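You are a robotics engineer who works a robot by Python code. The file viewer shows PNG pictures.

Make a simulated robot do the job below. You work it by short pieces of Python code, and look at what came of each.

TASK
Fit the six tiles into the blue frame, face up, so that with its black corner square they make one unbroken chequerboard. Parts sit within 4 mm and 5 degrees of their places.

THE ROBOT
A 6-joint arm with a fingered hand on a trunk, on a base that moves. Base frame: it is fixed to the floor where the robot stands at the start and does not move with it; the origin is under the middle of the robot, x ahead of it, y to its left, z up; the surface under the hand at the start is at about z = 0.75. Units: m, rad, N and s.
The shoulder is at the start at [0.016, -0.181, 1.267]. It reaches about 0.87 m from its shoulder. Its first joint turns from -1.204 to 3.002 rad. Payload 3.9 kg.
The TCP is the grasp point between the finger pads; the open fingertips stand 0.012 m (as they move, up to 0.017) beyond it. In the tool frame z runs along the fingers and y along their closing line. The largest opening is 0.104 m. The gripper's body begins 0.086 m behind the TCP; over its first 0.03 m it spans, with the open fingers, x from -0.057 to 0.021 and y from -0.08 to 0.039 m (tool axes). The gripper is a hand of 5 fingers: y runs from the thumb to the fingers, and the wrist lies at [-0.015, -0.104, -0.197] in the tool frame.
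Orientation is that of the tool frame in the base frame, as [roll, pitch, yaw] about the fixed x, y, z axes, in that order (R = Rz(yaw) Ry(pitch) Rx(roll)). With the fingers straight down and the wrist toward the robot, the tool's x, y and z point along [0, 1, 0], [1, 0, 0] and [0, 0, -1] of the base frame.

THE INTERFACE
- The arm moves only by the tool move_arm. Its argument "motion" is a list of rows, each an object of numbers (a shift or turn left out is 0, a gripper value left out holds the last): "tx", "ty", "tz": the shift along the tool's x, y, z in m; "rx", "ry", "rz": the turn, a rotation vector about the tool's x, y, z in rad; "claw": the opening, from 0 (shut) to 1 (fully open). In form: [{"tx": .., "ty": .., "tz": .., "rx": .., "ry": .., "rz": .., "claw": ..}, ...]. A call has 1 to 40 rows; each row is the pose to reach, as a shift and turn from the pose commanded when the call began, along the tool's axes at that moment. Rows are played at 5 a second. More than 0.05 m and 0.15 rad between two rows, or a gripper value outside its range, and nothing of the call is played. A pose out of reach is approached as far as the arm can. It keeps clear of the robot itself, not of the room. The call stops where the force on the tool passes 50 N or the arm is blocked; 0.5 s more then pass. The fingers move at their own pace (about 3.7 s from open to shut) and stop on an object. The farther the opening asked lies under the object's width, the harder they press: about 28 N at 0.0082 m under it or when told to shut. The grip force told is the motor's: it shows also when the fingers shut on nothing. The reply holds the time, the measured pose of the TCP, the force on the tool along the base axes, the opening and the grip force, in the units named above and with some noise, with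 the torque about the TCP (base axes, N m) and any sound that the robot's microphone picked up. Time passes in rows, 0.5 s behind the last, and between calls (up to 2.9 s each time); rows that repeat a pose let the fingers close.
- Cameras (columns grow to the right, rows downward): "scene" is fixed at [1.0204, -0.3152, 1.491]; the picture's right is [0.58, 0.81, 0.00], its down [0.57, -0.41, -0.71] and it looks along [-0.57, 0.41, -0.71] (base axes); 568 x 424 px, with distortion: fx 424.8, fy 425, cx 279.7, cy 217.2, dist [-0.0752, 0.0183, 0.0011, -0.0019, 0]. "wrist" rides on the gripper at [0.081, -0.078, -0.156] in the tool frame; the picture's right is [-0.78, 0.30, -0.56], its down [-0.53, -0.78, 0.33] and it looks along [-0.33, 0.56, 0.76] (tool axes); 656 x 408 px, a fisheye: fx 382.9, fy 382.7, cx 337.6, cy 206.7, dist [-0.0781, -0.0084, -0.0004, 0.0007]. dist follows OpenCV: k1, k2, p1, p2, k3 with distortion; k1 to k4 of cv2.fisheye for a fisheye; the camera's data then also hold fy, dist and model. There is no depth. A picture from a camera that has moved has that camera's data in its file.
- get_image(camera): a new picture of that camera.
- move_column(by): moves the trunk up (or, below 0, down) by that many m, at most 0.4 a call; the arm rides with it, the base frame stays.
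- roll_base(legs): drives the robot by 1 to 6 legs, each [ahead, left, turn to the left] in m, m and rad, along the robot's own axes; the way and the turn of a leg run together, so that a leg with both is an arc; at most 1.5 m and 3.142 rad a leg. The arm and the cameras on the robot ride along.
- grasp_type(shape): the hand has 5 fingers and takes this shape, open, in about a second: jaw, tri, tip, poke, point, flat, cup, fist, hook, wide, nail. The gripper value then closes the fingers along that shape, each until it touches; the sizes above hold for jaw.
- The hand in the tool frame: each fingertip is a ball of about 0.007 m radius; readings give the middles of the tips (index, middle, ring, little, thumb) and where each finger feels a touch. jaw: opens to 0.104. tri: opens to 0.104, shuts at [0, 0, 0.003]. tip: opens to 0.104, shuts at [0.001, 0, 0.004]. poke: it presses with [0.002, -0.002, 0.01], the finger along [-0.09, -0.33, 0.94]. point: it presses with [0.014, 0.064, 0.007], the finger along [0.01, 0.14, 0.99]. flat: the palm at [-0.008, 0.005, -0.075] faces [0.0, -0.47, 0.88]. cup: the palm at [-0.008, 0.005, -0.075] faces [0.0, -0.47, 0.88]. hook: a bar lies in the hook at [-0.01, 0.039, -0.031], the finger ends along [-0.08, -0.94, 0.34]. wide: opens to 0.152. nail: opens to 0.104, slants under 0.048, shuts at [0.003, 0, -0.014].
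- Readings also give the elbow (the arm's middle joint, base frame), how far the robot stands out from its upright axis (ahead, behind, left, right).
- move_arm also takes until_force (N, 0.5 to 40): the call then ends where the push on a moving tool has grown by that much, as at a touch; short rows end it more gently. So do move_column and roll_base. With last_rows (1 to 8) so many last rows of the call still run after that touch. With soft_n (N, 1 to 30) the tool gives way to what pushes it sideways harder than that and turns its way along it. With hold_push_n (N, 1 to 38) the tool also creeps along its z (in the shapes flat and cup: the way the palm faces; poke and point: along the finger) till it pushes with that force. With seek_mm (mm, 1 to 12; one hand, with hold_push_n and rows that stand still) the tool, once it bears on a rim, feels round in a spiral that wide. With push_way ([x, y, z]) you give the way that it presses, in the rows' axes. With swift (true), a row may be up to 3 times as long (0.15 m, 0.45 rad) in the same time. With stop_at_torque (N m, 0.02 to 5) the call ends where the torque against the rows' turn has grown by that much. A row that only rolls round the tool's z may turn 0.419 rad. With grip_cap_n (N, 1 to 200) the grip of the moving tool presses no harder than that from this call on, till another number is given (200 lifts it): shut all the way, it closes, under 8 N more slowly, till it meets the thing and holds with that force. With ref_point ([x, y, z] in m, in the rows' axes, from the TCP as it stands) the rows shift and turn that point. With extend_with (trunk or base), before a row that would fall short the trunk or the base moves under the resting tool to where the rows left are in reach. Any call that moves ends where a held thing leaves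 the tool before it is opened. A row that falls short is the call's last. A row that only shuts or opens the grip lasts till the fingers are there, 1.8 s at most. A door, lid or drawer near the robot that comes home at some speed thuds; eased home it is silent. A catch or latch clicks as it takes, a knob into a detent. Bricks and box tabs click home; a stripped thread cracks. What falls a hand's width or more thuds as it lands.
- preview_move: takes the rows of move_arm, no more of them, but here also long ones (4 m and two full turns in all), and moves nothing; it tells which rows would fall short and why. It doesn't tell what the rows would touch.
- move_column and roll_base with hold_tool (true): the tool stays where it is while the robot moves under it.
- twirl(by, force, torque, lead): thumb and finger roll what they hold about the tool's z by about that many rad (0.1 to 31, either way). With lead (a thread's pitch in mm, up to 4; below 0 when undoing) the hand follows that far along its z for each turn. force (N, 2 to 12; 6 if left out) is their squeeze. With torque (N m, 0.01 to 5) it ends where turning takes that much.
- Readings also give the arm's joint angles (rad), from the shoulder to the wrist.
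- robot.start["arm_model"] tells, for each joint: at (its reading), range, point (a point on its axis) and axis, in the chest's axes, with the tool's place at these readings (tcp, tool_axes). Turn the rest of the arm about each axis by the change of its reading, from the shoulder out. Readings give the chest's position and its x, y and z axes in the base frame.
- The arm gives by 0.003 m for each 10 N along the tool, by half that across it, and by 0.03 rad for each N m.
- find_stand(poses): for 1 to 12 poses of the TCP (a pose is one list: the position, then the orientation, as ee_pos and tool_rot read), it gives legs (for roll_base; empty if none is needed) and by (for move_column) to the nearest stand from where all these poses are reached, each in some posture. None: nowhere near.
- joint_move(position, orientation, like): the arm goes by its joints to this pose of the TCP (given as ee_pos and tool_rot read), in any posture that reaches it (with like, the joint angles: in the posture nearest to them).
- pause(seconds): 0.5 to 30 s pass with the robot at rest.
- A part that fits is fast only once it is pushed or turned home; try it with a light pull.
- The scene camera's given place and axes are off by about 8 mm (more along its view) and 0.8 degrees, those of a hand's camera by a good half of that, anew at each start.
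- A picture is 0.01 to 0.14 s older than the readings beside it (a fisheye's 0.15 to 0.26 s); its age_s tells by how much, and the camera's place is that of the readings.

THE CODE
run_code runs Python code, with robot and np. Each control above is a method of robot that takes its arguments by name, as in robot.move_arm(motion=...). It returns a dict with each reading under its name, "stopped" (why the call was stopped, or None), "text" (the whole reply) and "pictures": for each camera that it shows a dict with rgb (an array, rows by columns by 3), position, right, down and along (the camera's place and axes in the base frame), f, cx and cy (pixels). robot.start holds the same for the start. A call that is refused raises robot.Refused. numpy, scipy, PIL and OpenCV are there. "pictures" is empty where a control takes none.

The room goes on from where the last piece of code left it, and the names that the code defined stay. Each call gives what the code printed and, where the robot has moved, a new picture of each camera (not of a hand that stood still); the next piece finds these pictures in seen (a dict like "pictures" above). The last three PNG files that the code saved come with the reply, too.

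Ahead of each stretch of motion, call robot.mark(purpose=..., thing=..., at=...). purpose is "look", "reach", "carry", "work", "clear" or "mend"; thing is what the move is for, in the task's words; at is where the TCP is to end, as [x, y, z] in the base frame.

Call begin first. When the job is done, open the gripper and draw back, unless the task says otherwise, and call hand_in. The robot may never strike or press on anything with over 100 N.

Request:
begin()

```text
The code runs in /workdir/runs/start0.
time: 0.0
ee_pos: [0.409, -0.1659, 1.0397]
tool_rot: [3.137, -0.003, 1.571]
contact_force: [0.0, 0.8, -0.5]
torque: [0.01, -0.03, 0.03]
finger_gap: 0.1037
grasp_force: 0.1
shape: jaw
fingertips: [[0.0059, 0.0578, 0.0028], [-0.0109, 0.0597, 0.0039], [-0.0284, 0.0594, -0.0005], [-0.0431, 0.0576, -0.0184], [0.0002, -0.0591, 0.0022]]
joint angles: [0.421, 0.396, 0.0, 2.325, -2.716, 2.016, -2.845]
elbow: [0.1608, -0.3078, 0.9972]
trunk travel left (down, up): [-0.371, 0.087]
robot x, y, heading: [0.0003, 0.0017, -0.005]
stands out: [0.485, 0.284, 0.284, 0.379]
chest position: [-0.0246, -0.0025, 1.2669]
chest axes: [[0.9998, 0.0001, -0.0218], [0.0, 1.0, 0.0025], [0.0218, -0.0025, 0.9998]]
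at 0 s; pictures: scene, wrist
```

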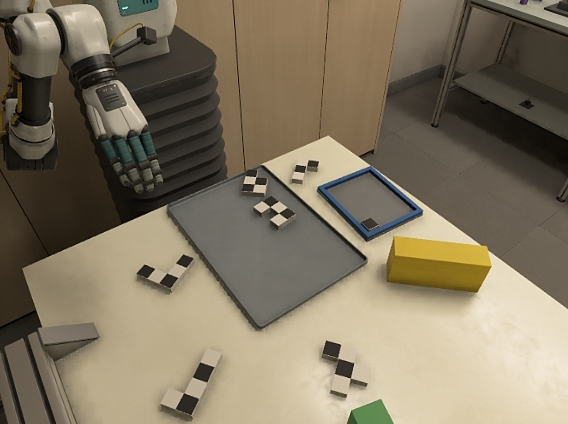

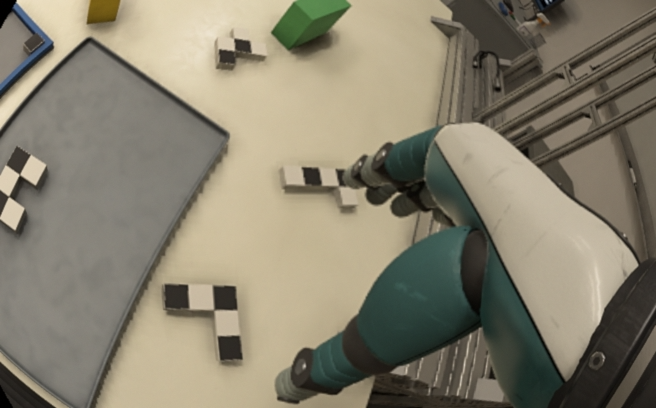

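```python
import cv2, json
from PIL import Image
print(robot.start.keys())
for k,v in robot.start.items():
    if k not in('pictures','text'): print(k,v)
for c,p in robot.start['pictures'].items():
    print(c,{k:v for k,v in p.items() if k!='rgb'})
r=robot.get_image(camera='scene')
print(r.keys()); print(r['text'])
print({k:v for k,v in r['pictures']['scene'].items() if k!='rgb'})
im=r['pictures']['scene']['rgb']
Image.fromarray(cv2.resize(im,None,fx=2.5,fy=2.5,interpolation=cv2.INTER_CUBIC)).save('a.png')
```

```text
dict_keys(['stopped', 'text', 'time', 'ee_pos', 'tool_rot', 'contact_force', 'torque', 'finger_gap', 'grasp_force', 'shape', 'fingertips', 'joint angles', 'elbow', 'trunk travel left (down, up)', 'robot x, y, heading', 'stands out', 'chest position', 'chest axes', 'pictures', 'arm_model'])
stopped None
time 0.0
ee_pos [0.409, -0.1659, 1.0397]
tool_rot [3.137, -0.003, 1.571]
contact_force [0.0, 0.8, -0.5]
torque [0.01, -0.03, 0.03]
finger_gap 0.1037
grasp_force 0.1
shape jaw
fingertips [[0.0059, 0.0578, 0.0028], [-0.0109, 0.0597, 0.0039], [-0.0284, 0.0594, -0.0005], [-0.0431, 0.0576, -0.0184], [0.0002, -0.0591, 0.0022]]
joint angles [0.421, 0.396, 0.0, 2.325, -2.716, 2.016, -2.845]
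elbow [0.1608, -0.3078, 0.9972]
trunk travel left (down, up) [-0.371, 0.087]
robot x, y, heading [0.0003, 0.0017, -0.005]
stands out [0.485, 0.284, 0.284, 0.379]
chest position [-0.0246, -0.0025, 1.2669]
chest axes [[0.9998, 0.0001, -0.0218], [0.0, 1.0, 0.0025], [0.0218, -0.0025, 0.9998]]
arm_model {'at': [0.41975, 0.39602, 0.0, 2.32565, -2.71538, 2.01603, -2.84471], 'range': [[-1.15192, 2.96706], [-0.40143, 2.56563], [0.0, 0.0], [0.03491, 2.51327], [-2.86234, 2.86234], [-2.00713, 2.00713], [-3.00197, 3.00197]], 'point': [[0.0391, -0.1085, 0.0013], [0.0391, -0.1782, 0.0015], [0.0765, -0.2167, -0.082], [0.191, -0.3065, -0.2647], [0.2573, -0.2891, -0.1899], [0.3271, -0.1752, -0.0213], [0.3613, -0.1753, -0.0643]], 'axis': [[-0.0001, -1.0, 0.0025], [-0.9129, -0.001, -0.4082], [0.0, 0.0, 0.0], [-0.1575, -0.9217, 0.3544], [0.4069, 0.2664, 0.8737], [-0.2286, 0.9558, -0.1849], [0.6228, -0.0024, -0.7823]], 'slides': [False, False, False, False, False, False, False], 'tcp': [0.4367, -0.1607, -0.2157], 'tool_axes': [[0.0003, 1.0, -0.0028], [0.9996, -0.0002, 0.0266], [0.0266, -0.0028, -0.9996]]}
scene {'position': array([ 1.0204, -0.3152,  1.491 ]), 'right': array([0.583 , 0.8125, 0.    ]), 'down': array([ 0.574 , -0.4119, -0.7077]), 'along': array([-0.575 ,  0.4126, -0.7065]), 'f': 424.8, 'cx': 279.7, 'cy': 217.2, 'fy': 425.0, 'dist': array([-0.0752,  0.0183,  0.0011, -0.0019,  0.    ]), 'model': 'radial', 'age_s': 0.109}
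wrist {'position': array([ 0.3302, -0.0836,  1.1954]), 'right': array([ 0.2947, -0.7775,  0.5557]), 'down': array([-0.7757, -0.5342, -0.3362]), 'along': array([ 0.5582, -0.332 , -0.7604]), 'f': 382.9, 'cx': 337.6, 'cy': 206.7, 'fy': 382.7, 'dist': array([-0.0781, -0.0084, -0.0004,  0.0007]), 'model': 'fisheye', 'age_s': 0.16}
dict_keys(['stopped', 'text', 'taken', 'pictures'])
taken
{'position': array([ 1.0204, -0.3152,  1.491 ]), 'right': array([0.583 , 0.8125, 0.    ]), 'down': array([ 0.574 , -0.4119, -0.7077]), 'along': array([-0.575 ,  0.4126, -0.7065]), 'f': 424.8, 'cx': 279.7, 'cy': 217.2, 'fy': 425.0, 'dist': array([-0.0752,  0.0183,  0.0011, -0.0019,  0.    ]), 'model': 'radial', 'age_s': 0.109}
at 0 s; pictures: a.png
```

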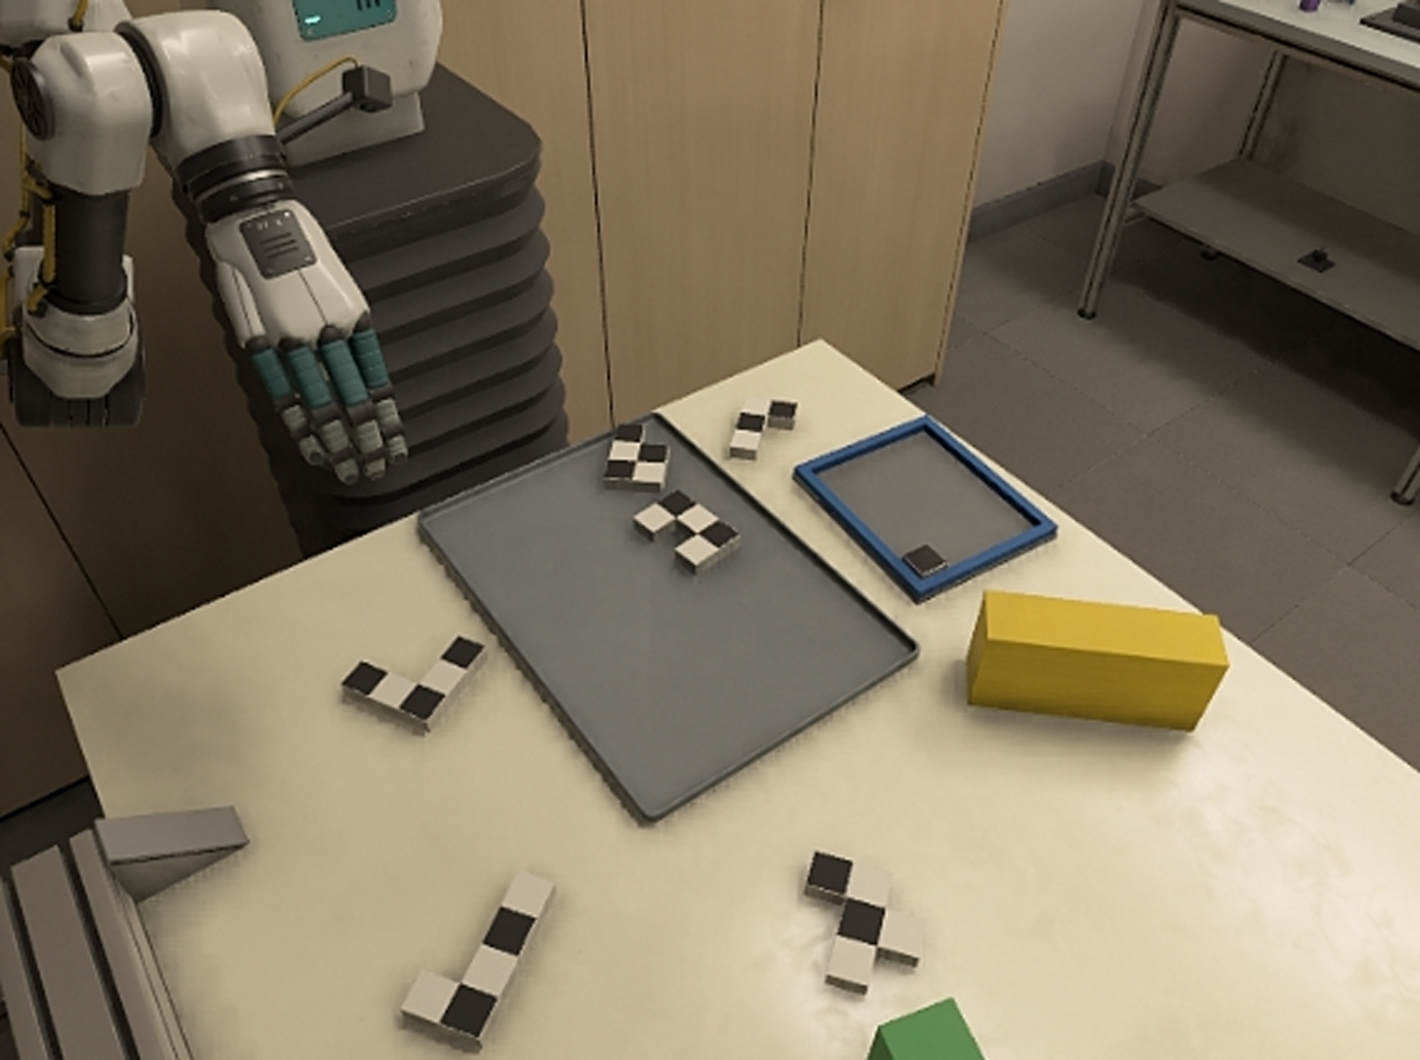

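```python
def grab(cam,n=8):
    ims=[];ps=[]
    for i in range(n):
        p=robot.get_image(camera=cam)['pictures'][cam]; ims.append(p['rgb'].astype(np.float32)); ps.append(p)
    q=dict(p); q['rgb']=np.mean(ims,0)
    for k in('position','right','down','along'): q[k]=np.mean([x[k] for x in ps],0)
    q['sd']=np.std(ims,0).mean()
    return q
def camR(p):
    R=np.array([p['right'],p['down'],p['along']]); U,_,V=np.linalg.svd(R); return U@V
def proj(p,P):
    P=np.asarray(P,float); sh=P.shape[:-1]
    X=(P.reshape(-1,3)-p['position'])@camR(p).T
    d=p['dist']
    if p['model']=='fisheye':
        r=np.hypot(X[:,0],X[:,1])+1e-12; th=np.arctan2(r,X[:,2])
        td=th*(1+d[0]*th**2+d[1]*th**4+d[2]*th**6+d[3]*th**8)
        x=td*X[:,0]/r;y=td*X[:,1]/r
    else:
        a=X[:,0]/X[:,2];b=X[:,1]/X[:,2];r2=a*a+b*b
        k=1+d[0]*r2+d[1]*r2**2+d[4]*r2**3
        x=a*k+2*d[2]*a*b+d[3]*(r2+2*a*a); y=b*k+d[2]*(r2+2*b*b)+2*d[3]*a*b
    return np.stack([p['f']*x+p['cx'],p['fy']*y+p['cy']],-1).reshape(*sh,2)
def ray(p,uv):
    uv=np.asarray(uv,float).reshape(-1,1,2)
    K=np.array([[p['f'],0,p['cx']],[0,p['fy'],p['cy']],[0,0,1]])
    if p['model']=='fisheye': n=cv2.fisheye.undistortPoints(uv,K,np.array(p['dist'],float))
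    else: n=cv2.undistortPointsIter(uv,K,np.array(p['dist'],float),None,None,(3,50,1e-9))
    n=n.reshape(-1,2); D=np.c_[n,np.ones(len(n))]@camR(p)
    return D/np.linalg.norm(D,axis=1)[:,None]
def back(p,uv,z):
    D=ray(p,uv); t=(z-p['position'][2])/D[:,2]; return p['position']+D*t[:,None]
def ortho(p,x0,x1,y0,y1,z,res=0.001):
    # picture up = +x, picture left = +y
    xs=np.arange(x1,x0,-res); ys=np.arange(y1,y0,-res)
    X,Y=np.meshgrid(xs,ys,indexing='ij')
    uv=proj(p,np.stack([X,Y,np.full_like(X,z)],-1)).astype(np.float32)
    return cv2.remap(p['rgb'].astype(np.float32),uv[...,0],uv[...,1],cv2.INTER_CUBIC)
def save(im,n): Image.fromarray(np.clip(im,0,255).astype(np.uint8)).save(n)
def grid(im,x0,x1,y0,y1,res,step=0.05):
    im=np.ascontiguousarray(np.clip(im,0,255).astype(np.uint8))
    for x in np.arange(np.ceil(x0/step)*step,x1,step):
        r=int(round((x1-x)/res)); cv2.line(im,(0,r),(12,r),(255,0,0),1); cv2.putText(im,'%.2f'%x,(14,r+4),0,0.4,(255,0,0),1)
        for y in np.arange(np.ceil(y0/step)*step,y1,step):
            c=int(round((y1-y)/res)); cv2.circle(im,(c,r),1,(255,0,0),-1)
    for y in np.arange(np.ceil(y0/step)*step,y1,step):
        c=int(round((y1-y)/res)); cv2.line(im,(c,0),(c,12),(255,0,0),1); cv2.putText(im,'%.2f'%y,(c-15,24),0,0.4,(255,0,0),1)
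    return im
S0=grab('scene',16); W0=grab('wrist',16); print(S0['sd'],W0['sd'])
B=(0.2,0.9,-0.45,0.6)
save(grid(ortho(S0,*B,0.76,0.0008),*B,0.0008),'a.png')
save(grid(ortho(W0,*B,0.76,0.0008),*B,0.0008),'b.png')
```

```text
0.728626 5.7530813
at 0 s; pictures: a.png, b.png
```

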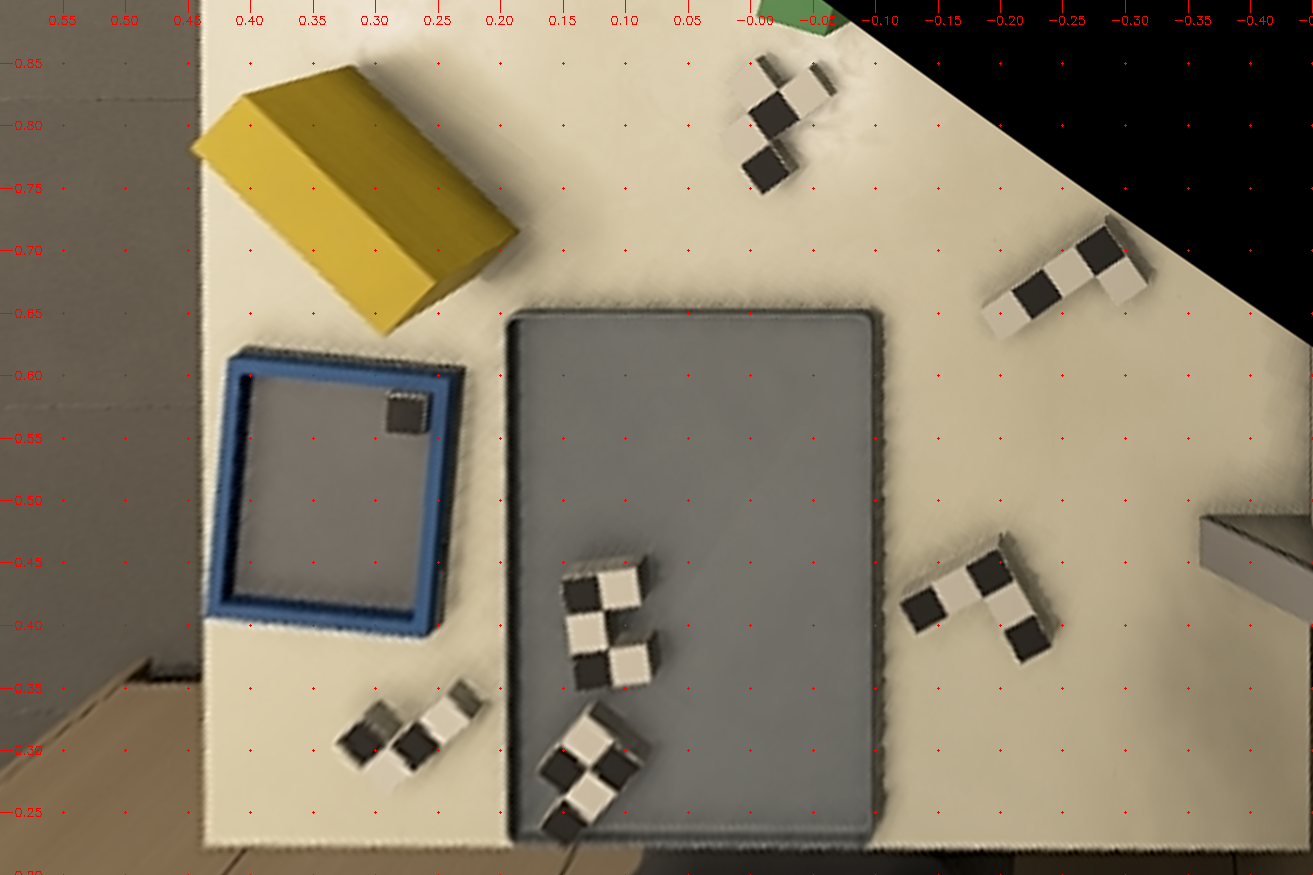

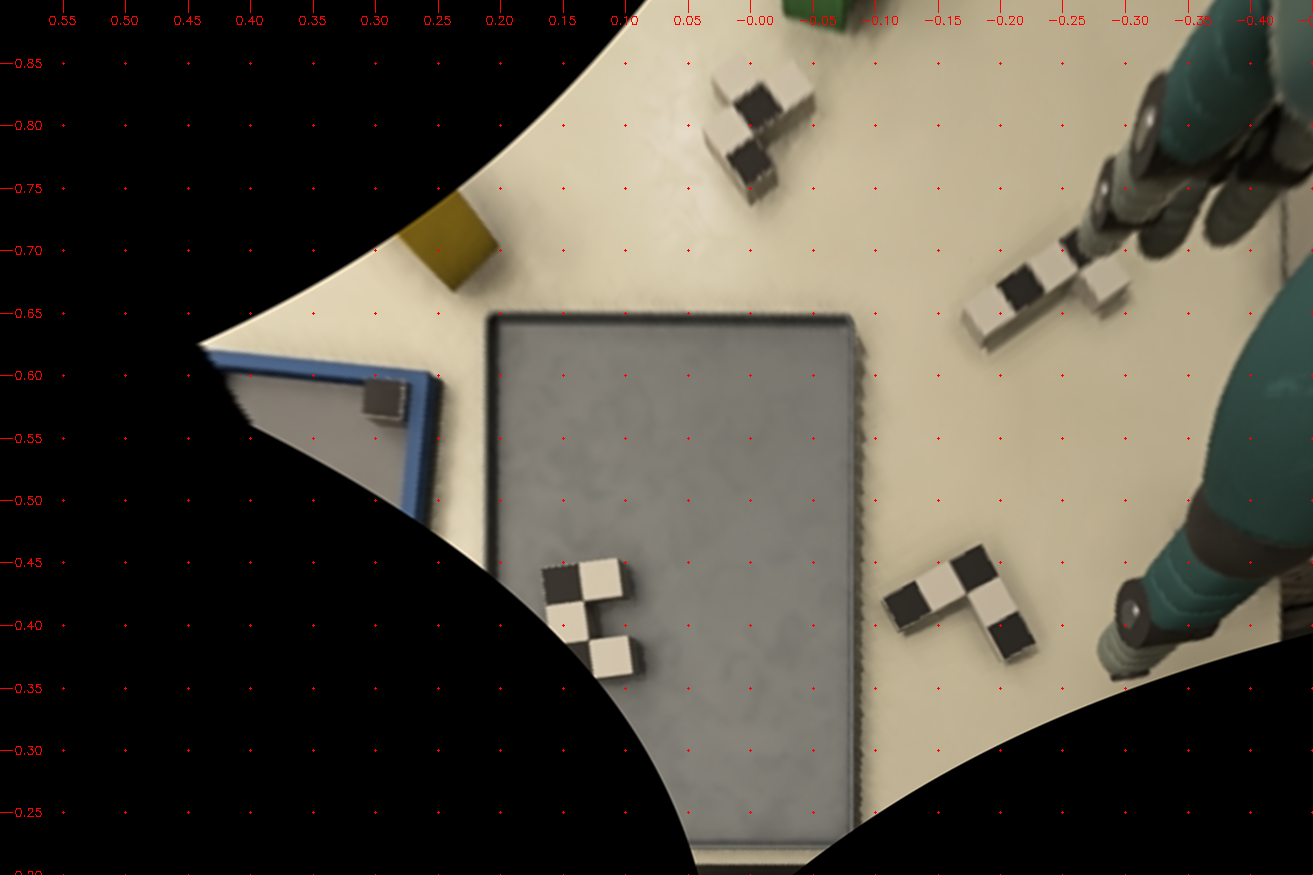

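```python
def crop(p,u0,v0,u1,v1,s):
    return cv2.resize(p['rgb'][v0:v1,u0:u1].astype(np.float32),None,fx=s,fy=s,interpolation=cv2.INTER_CUBIC)
save(crop(S0,230,145,435,250,7),'a.png')
save(crop(S0,125,240,385,424,5.5),'b.png')
save(crop(W0,0,0,420,408,3),'c.png')
```

```text
at 0 s; pictures: a.png, b.png, c.png
```

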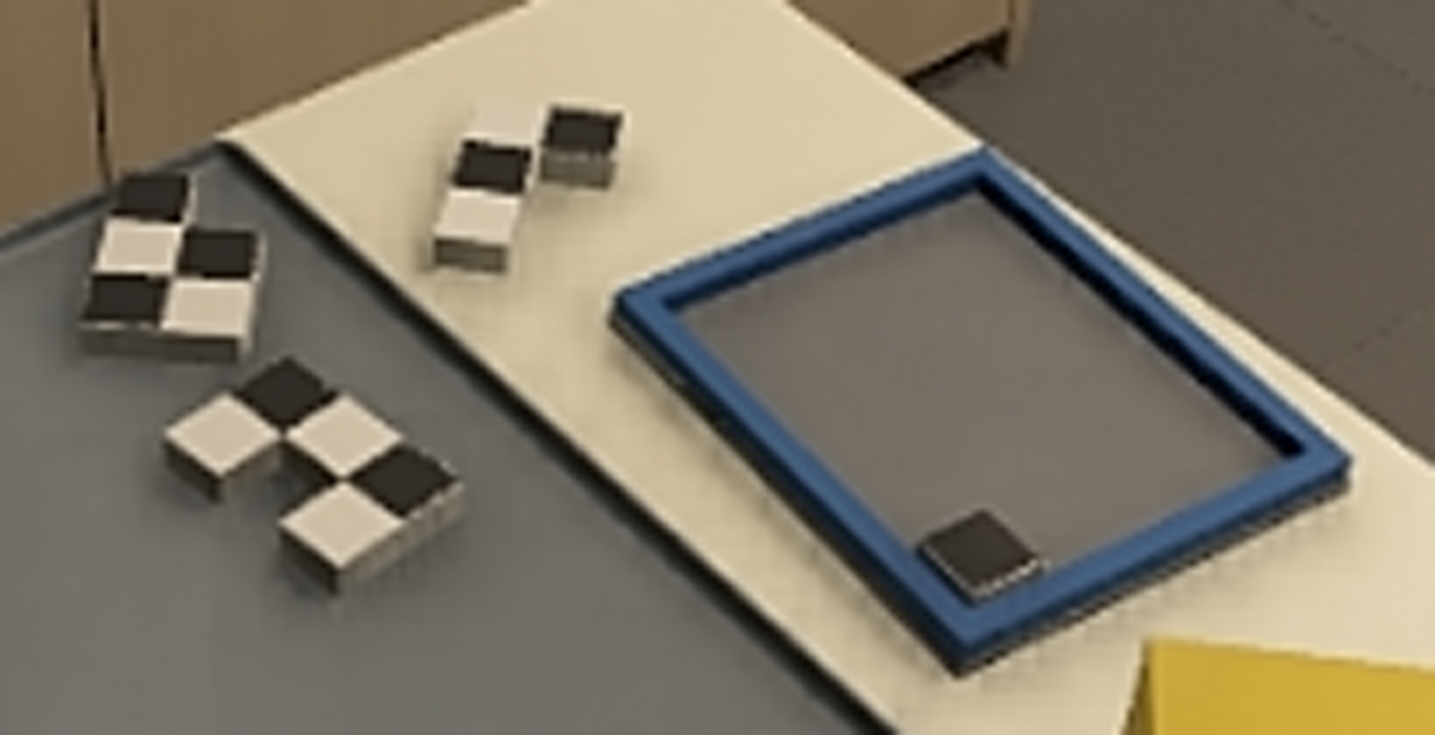

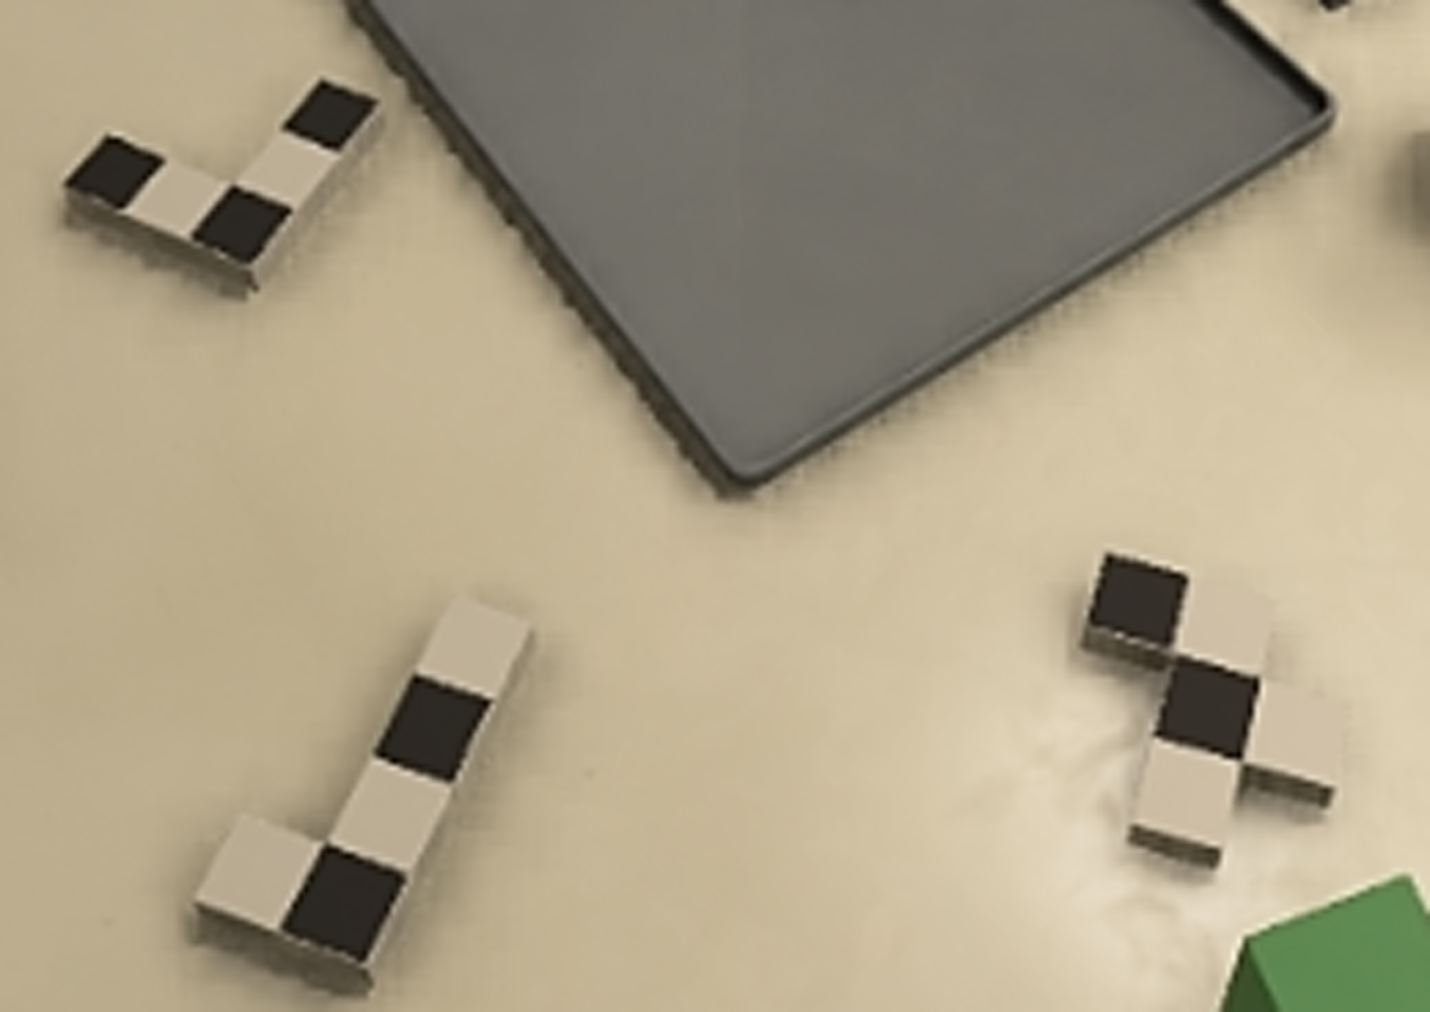

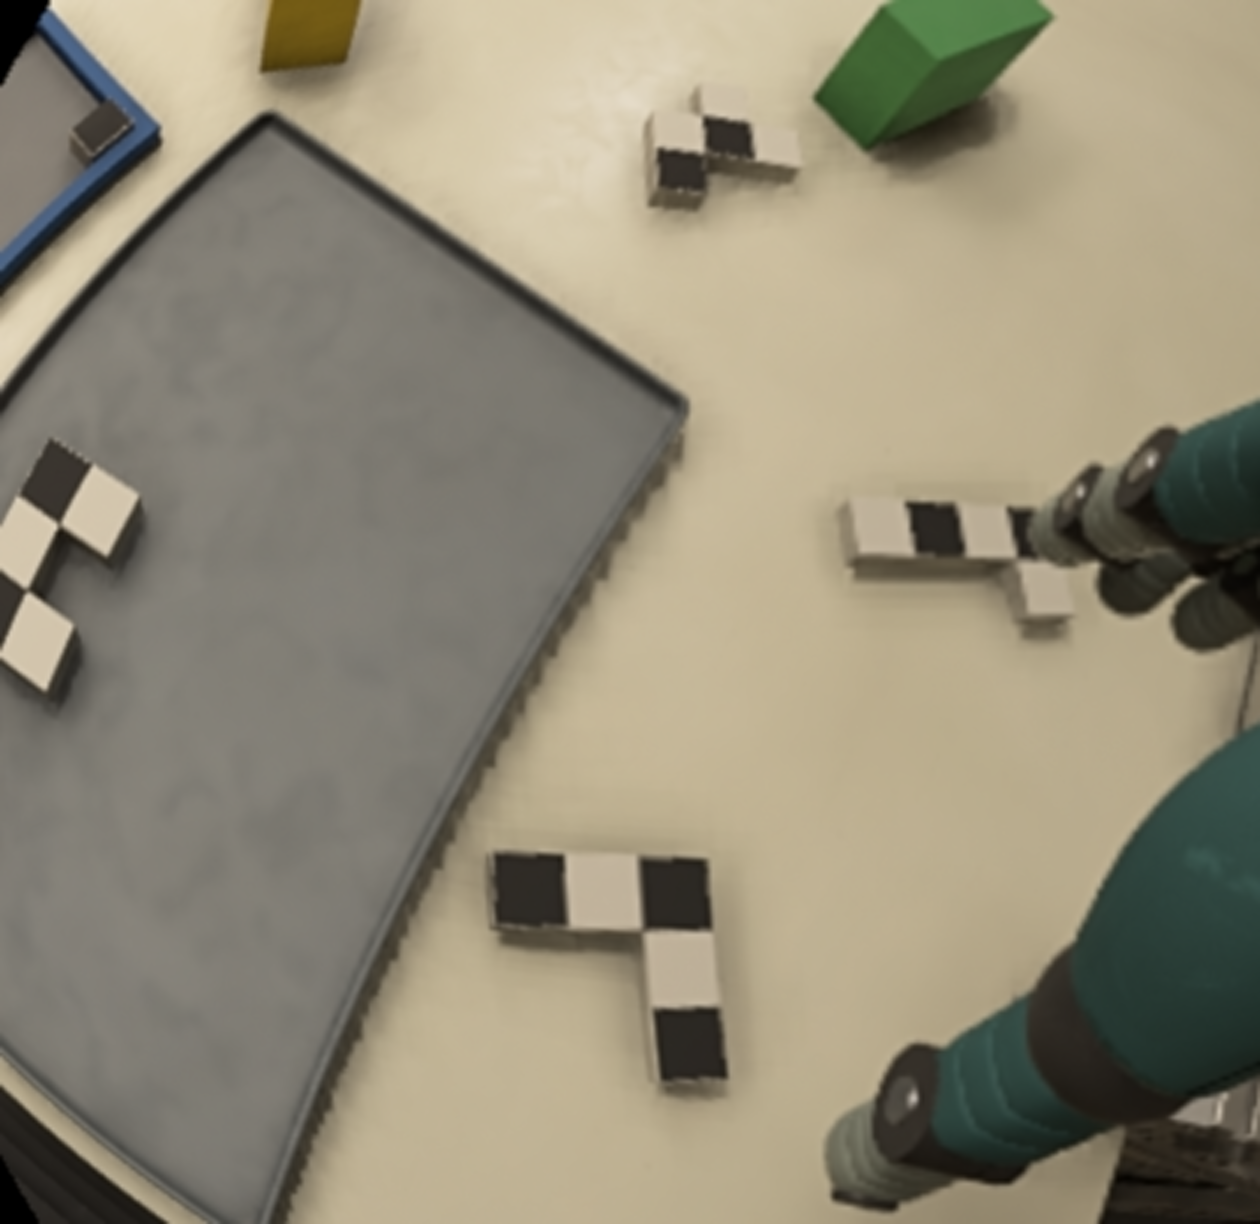

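```python
raw={'V':[(0.442,-0.192,1),(0.427,-0.165,0),(0.412,-0.138,1),(0.415,-0.206,0),(0.389,-0.221,1)],
'L':[(0.70,-0.279,1),(0.683,-0.254,0),(0.666,-0.229,1),(0.65,-0.204,0),(0.675,-0.297,0)],
'F':[(0.808,-0.019,1),(0.79,0.005,0),(0.765,-0.012,1),(0.832,-0.001,0),(0.826,-0.045,0)],
'U':[(0.394,0.13,0),(0.424,0.135,1),(0.429,0.105,0),(0.364,0.126,1),(0.368,0.096,0)],
'P':[(0.263,0.128,0),(0.243,0.15,1),(0.286,0.151,1),(0.286,0.107,1),(0.307,0.129,0)],
'J':[(0.282,0.29,0),(0.303,0.268,1),(0.323,0.244,0),(0.305,0.31,1)]}
def R2(a): return np.array([[np.cos(a),-np.sin(a)],[np.sin(a),np.cos(a)]])
cells={};pose0={}
for k,v in raw.items():
    v=np.array(v); d=v[1,:2]-v[0,:2]; a=np.arctan2(d[1],d[0])
    ij=np.round((v[:,:2]-v[0,:2])@R2(a)/0.03).astype(int)
    A=ij-ij.mean(0);Bq=v[:,:2]-v[:,:2].mean(0)
    a=np.arctan2((A[:,0]*Bq[:,1]-A[:,1]*Bq[:,0]).sum(),(A*Bq).sum())
    o=v[:,:2].mean(0)-R2(a)@ij.mean(0)*0.03
    cells[k]={(int(i),int(j)):int(c) for (i,j),c in zip(ij,v[:,2])}; pose0[k]=np.r_[o,a]
    print(k,cells[k],o.round(3),np.degrees(a).round(1))
# frame: i 0..5 along x, j 0..4 along y ; black at (5,0)
def rot(c,q):
    i,j=c
    for _ in range(q%4): i,j=-j,i
    return i,j
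pl={}
for k in cells:
    pl[k]=[]
    for q in range(4):
        for a in range(6):
            for b in range(5):
                cs={(rot(c,q)[0]+a,rot(c,q)[1]+b):col for c,col in cells[k].items()}
                if all(0<=i<6 and 0<=j<5 and (i,j)!=(5,0) and (i+j)%2==col for (i,j),col in cs.items()): pl[k].append((q,a,b,frozenset(cs)))
sols=[]
def rec(ks,used,cur):
    if not ks: sols.append(dict(cur));return
    for p in pl[ks[0]]:
        if not(p[3]&used): rec(ks[1:],used|p[3],cur+[(ks[0],p)])
rec(list(cells),frozenset(),[])
for s in sols:
    print()
    for i in range(5,-1,-1):
        print(' '.join(next((k for k in s if (i,j) in s[k][3]),'#') for j in range(4,-1,-1)))
    for k in s: print(k,s[k][:3],'turn',round((s[k][0]*90-5-np.degrees(pose0[k][2])+180)%360-180))
```

```text
V {(0, 0): 1, (1, 0): 0, (2, 0): 1, (0, 1): 0, (0, 2): 1} [ 0.441 -0.191] 119.1
L {(0, 0): 1, (1, 0): 0, (2, 0): 1, (3, 0): 0, (0, 1): 0} [ 0.7   -0.279] 123.8
F {(0, 0): 1, (1, 0): 0, (1, 1): 1, (0, -1): 0, (-1, 0): 0} [ 0.808 -0.019] 125.8
U {(0, 0): 0, (1, 0): 1, (1, -1): 0, (-1, 0): 1, (-1, -1): 0} [0.394 0.13 ] 8.5
P {(0, 0): 0, (1, 0): 1, (0, -1): 1, (-1, 0): 1, (-1, -1): 0} [0.264 0.129] 135.3
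J {(0, 0): 0, (1, 0): 1, (2, 0): 0, (0, 1): 1} [0.283 0.29 ] -48.2

P P P F #
P P F F F
L L F U U
L V V V U
L V J U U
L V J J J
V (2, 2, 3) turn 56
L (2, 3, 4) turn 51
F (1, 4, 1) turn -41
U (2, 2, 0) turn 167
P (3, 5, 3) turn 130
J (3, 0, 2) turn -47
at 0 s; pictures: none, as the robot has not moved
```

```python
from scipy.spatial.transform import Rotation as Rot
from scipy.optimize import least_squares
sol=sols[0]
AM=robot.start['arm_model']
def Rdown(psi):
    # psi: heading of tool y in base frame
    y=np.array([np.cos(psi),np.sin(psi),0]);z=np.array([0,0,-1.]);return np.c_[np.cross(y,z),y,z]
def rpy(R): return Rot.from_matrix(R).as_euler('xyz')
def P6(p,psi): return [float(x) for x in np.r_[p,rpy(Rdown(np.radians(psi)))]]
for name,p in [('F',[0.79,-0.01,0.76]),('L',[0.67,-0.24,0.76]),('V',[0.43,-0.18,0.76]),('U',[0.39,0.12,0.765]),('P',[0.28,0.13,0.765]),('J',[0.3,0.27,0.76]),('frame',[0.5,0.33,0.77])]:
    for psi in (-90,-45,0,45,90,135,180):
        r=robot.find_stand(poses=[P6(p,psi)])
        print(name,psi,r['text'].replace('\n',' | '))
```

```text
F -90 legs: [[0.375, 0.6, 0.0]] | by: -0.2
F -45 legs: [[0.075, 0.15, 0.0]] | by: -0.3
F 0 legs: [[0.075, 0.075, 0.0]] | by: -0.3
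F 45 legs: [[0.075, 0.075, 0.0]] | by: -0.3
F 90 legs: [[0.0, -0.075, 0.0], [0.0, 0.0, 1.047]] | by: -0.3
F 135 legs: [[0.525, 0.6, 0.0], [0.0, 0.0, -0.262]] | by: -0.3
F 180 legs: [[0.525, 0.6, 0.0], [0.0, 0.0, -0.262]] | by: -0.3
L -90 legs: [[0.0, 0.0, 0.524]] | by: -0.2
L -45 legs: [] | by: -0.3
L 0 legs: [] | by: -0.2
L 45 legs: [] | by: -0.3
L 90 legs: [[0.0, -0.15, 0.0], [0.0, 0.0, 0.524]] | by: -0.3
L 135 legs: [[0.0, -0.15, 0.0], [0.0, 0.0, 0.524]] | by: -0.3
L 180 legs: [[0.0, -0.075, 0.0], [0.0, 0.0, 0.524]] | by: -0.3
V -90 legs: [] | by: 0.0
V -45 legs: [] | by: -0.1
V 0 legs: [] | by: -0.1
V 45 legs: [] | by: 0.0
V 90 legs: [] | by: -0.1
V 135 legs: [[0.0, 0.075, 0.0]] | by: -0.2
V 180 legs: [[0.0, 0.0, 0.262]] | by: -0.3
U -90 legs: [[0.0, 0.375, 0.0]] | by: 0.0
U -45 legs: [[0.0, 0.45, 0.0]] | by: 0.0
U 0 legs: [[0.0, 0.3, 0.0]] | by: -0.1
U 45 legs: [[0.0, 0.225, 0.0]] | by: 0.0
U 90 legs: [[0.0, 0.15, 0.0]] | by: 0.0
U 135 legs: [[0.0, 0.075, 0.0], [0.0, 0.0, 0.524]] | by: -0.2
U 180 legs: [[0.0, 0.3, 0.0], [0.0, 0.0, 0.262]] | by: -0.2
P -90 legs: [[0.0, 0.375, 0.0]] | by: 0.0
P -45 legs: [[0.0, 0.45, 0.0]] | by: 0.0
P 0 legs: [[0.0, 0.375, 0.0]] | by: 0.0
P 45 legs: [[0.0, 0.225, 0.0]] | by: 0.0
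P 90 legs: [[0.0, 0.225, 0.0]] | by: 0.0
P 135 legs: [[0.0, 0.375, 0.0]] | by: 0.0
P 180 legs: [[0.0, 0.45, 0.0]] | by: -0.1
J -90 legs: [[0.0, 0.525, 0.0]] | by: 0.0
J -45 legs: [[0.0, 0.6, 0.0]] | by: 0.0
J 0 legs: [[0.0, 0.45, 0.0]] | by: -0.1
J 45 legs: [[0.0, 0.375, 0.0]] | by: 0.0
J 90 legs: [[0.0, 0.3, 0.0]] | by: -0.1
J 135 legs: [[0.0, 0.0, 1.047]] | by: -0.2
J 180 legs: [[0.0, 0.075, 0.0], [0.0, 0.0, 1.047]] | by: -0.2
frame -90 legs: [[0.0, 0.525, 0.0]] | by: -0.1
frame -45 legs: [[0.0, 0.525, 0.0]] | by: 0.0
frame 0 legs: [[0.0, 0.0, 1.047]] | by: -0.2
frame 45 legs: [[0.0, 0.375, 0.0]] | by: 0.0
frame 90 legs: [[0.0, 0.0, 0.524]] | by: -0.2
frame 135 legs: [[0.0, 0.0, 1.047]] | by: -0.2
frame 180 legs: [[0.0, 0.0, 1.047]] | by: -0.3
at 0 s; pictures: scene, wrist
```

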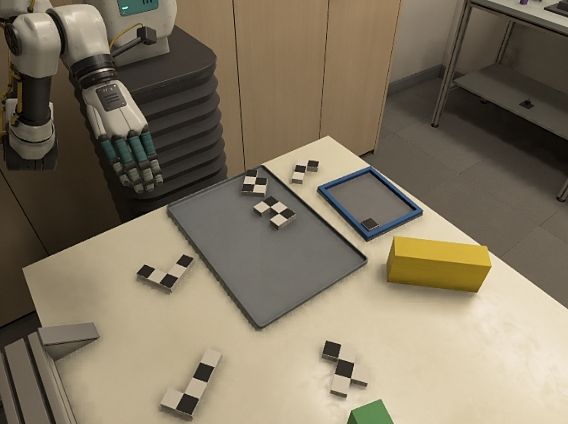

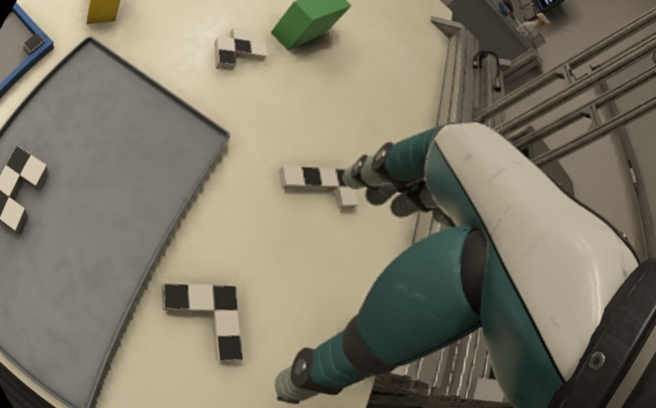

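```python
g=lambda im,gm=0.6: 255*(np.clip(im,0,255)/255)**gm
save(g(crop(S0,0,0,300,260,4.5)),'a.png')
save(g(crop(W0,0,0,656,408,2.2)),'b.png')
print(back(S0,[[374,155]],0))
for z in (0.9,0.95,1.0,1.05,1.1): print(z,back(S0,[[216,60],[178,27],[213,72],[135,92]],z).round(3).tolist())
r=robot.preview_move(motion=[{'tz':0.28}]);print(r['text'])
r=robot.preview_move(motion=[{'tz':0.28,'ty':0.38,'tx':0.15}]);print(r['text']); print(r.keys())
```

```text
[[-0.29001339  1.30639932  0.        ]]
0.9 [[-0.156, 0.279, 0.9], [-0.488, 0.306, 0.9], [-0.087, 0.23, 0.9], [-0.112, -0.01, 0.9]]
0.95 [[-0.056, 0.229, 0.95], [-0.361, 0.253, 0.95], [0.007, 0.184, 0.95], [-0.016, -0.036, 0.95]]
1.0 [[0.043, 0.178, 1.0], [-0.233, 0.201, 1.0], [0.1, 0.138, 1.0], [0.08, -0.062, 1.0]]
1.05 [[0.143, 0.128, 1.05], [-0.105, 0.148, 1.05], [0.194, 0.092, 1.05], [0.176, -0.088, 1.05]]
1.1 [[0.242, 0.078, 1.1], [0.022, 0.095, 1.1], [0.288, 0.045, 1.1], [0.271, -0.113, 1.1]]
would fall short: row 1 (row 1: joint 4 at its end (1 is at the shoulder); short by 0.117 m and 0.017 rad; the last pose is in reach with the trunk moved by -0.15 m; with extend_with the robot looks for a place from which the rows are in reach)
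fingertips at the last pose, as now bent (base frame): [[0.468, -0.158, 0.758], [0.469, -0.175, 0.757], [0.469, -0.192, 0.761], [0.467, -0.207, 0.78], [0.351, -0.164, 0.759]]
would fall short: row 1 (row 1: joint 4, 6 at its end (1 is at the shoulder); short by 0.447 m and 0.0 rad; the last pose is in reach with the trunk moved by -0.3 m; with extend_with the robot looks for a place from which the rows are in reach)
fingertips at the last pose, as now bent (base frame): [[0.848, -0.008, 0.76], [0.849, -0.025, 0.759], [0.849, -0.042, 0.763], [0.847, -0.057, 0.782], [0.731, -0.014, 0.761]]
dict_keys(['stopped', 'text', 'would fall short', 'fingertips at the last pose, as now bent (base frame)', 'pictures'])
at 0 s; pictures: scene, wrist, a.png, b.png
```

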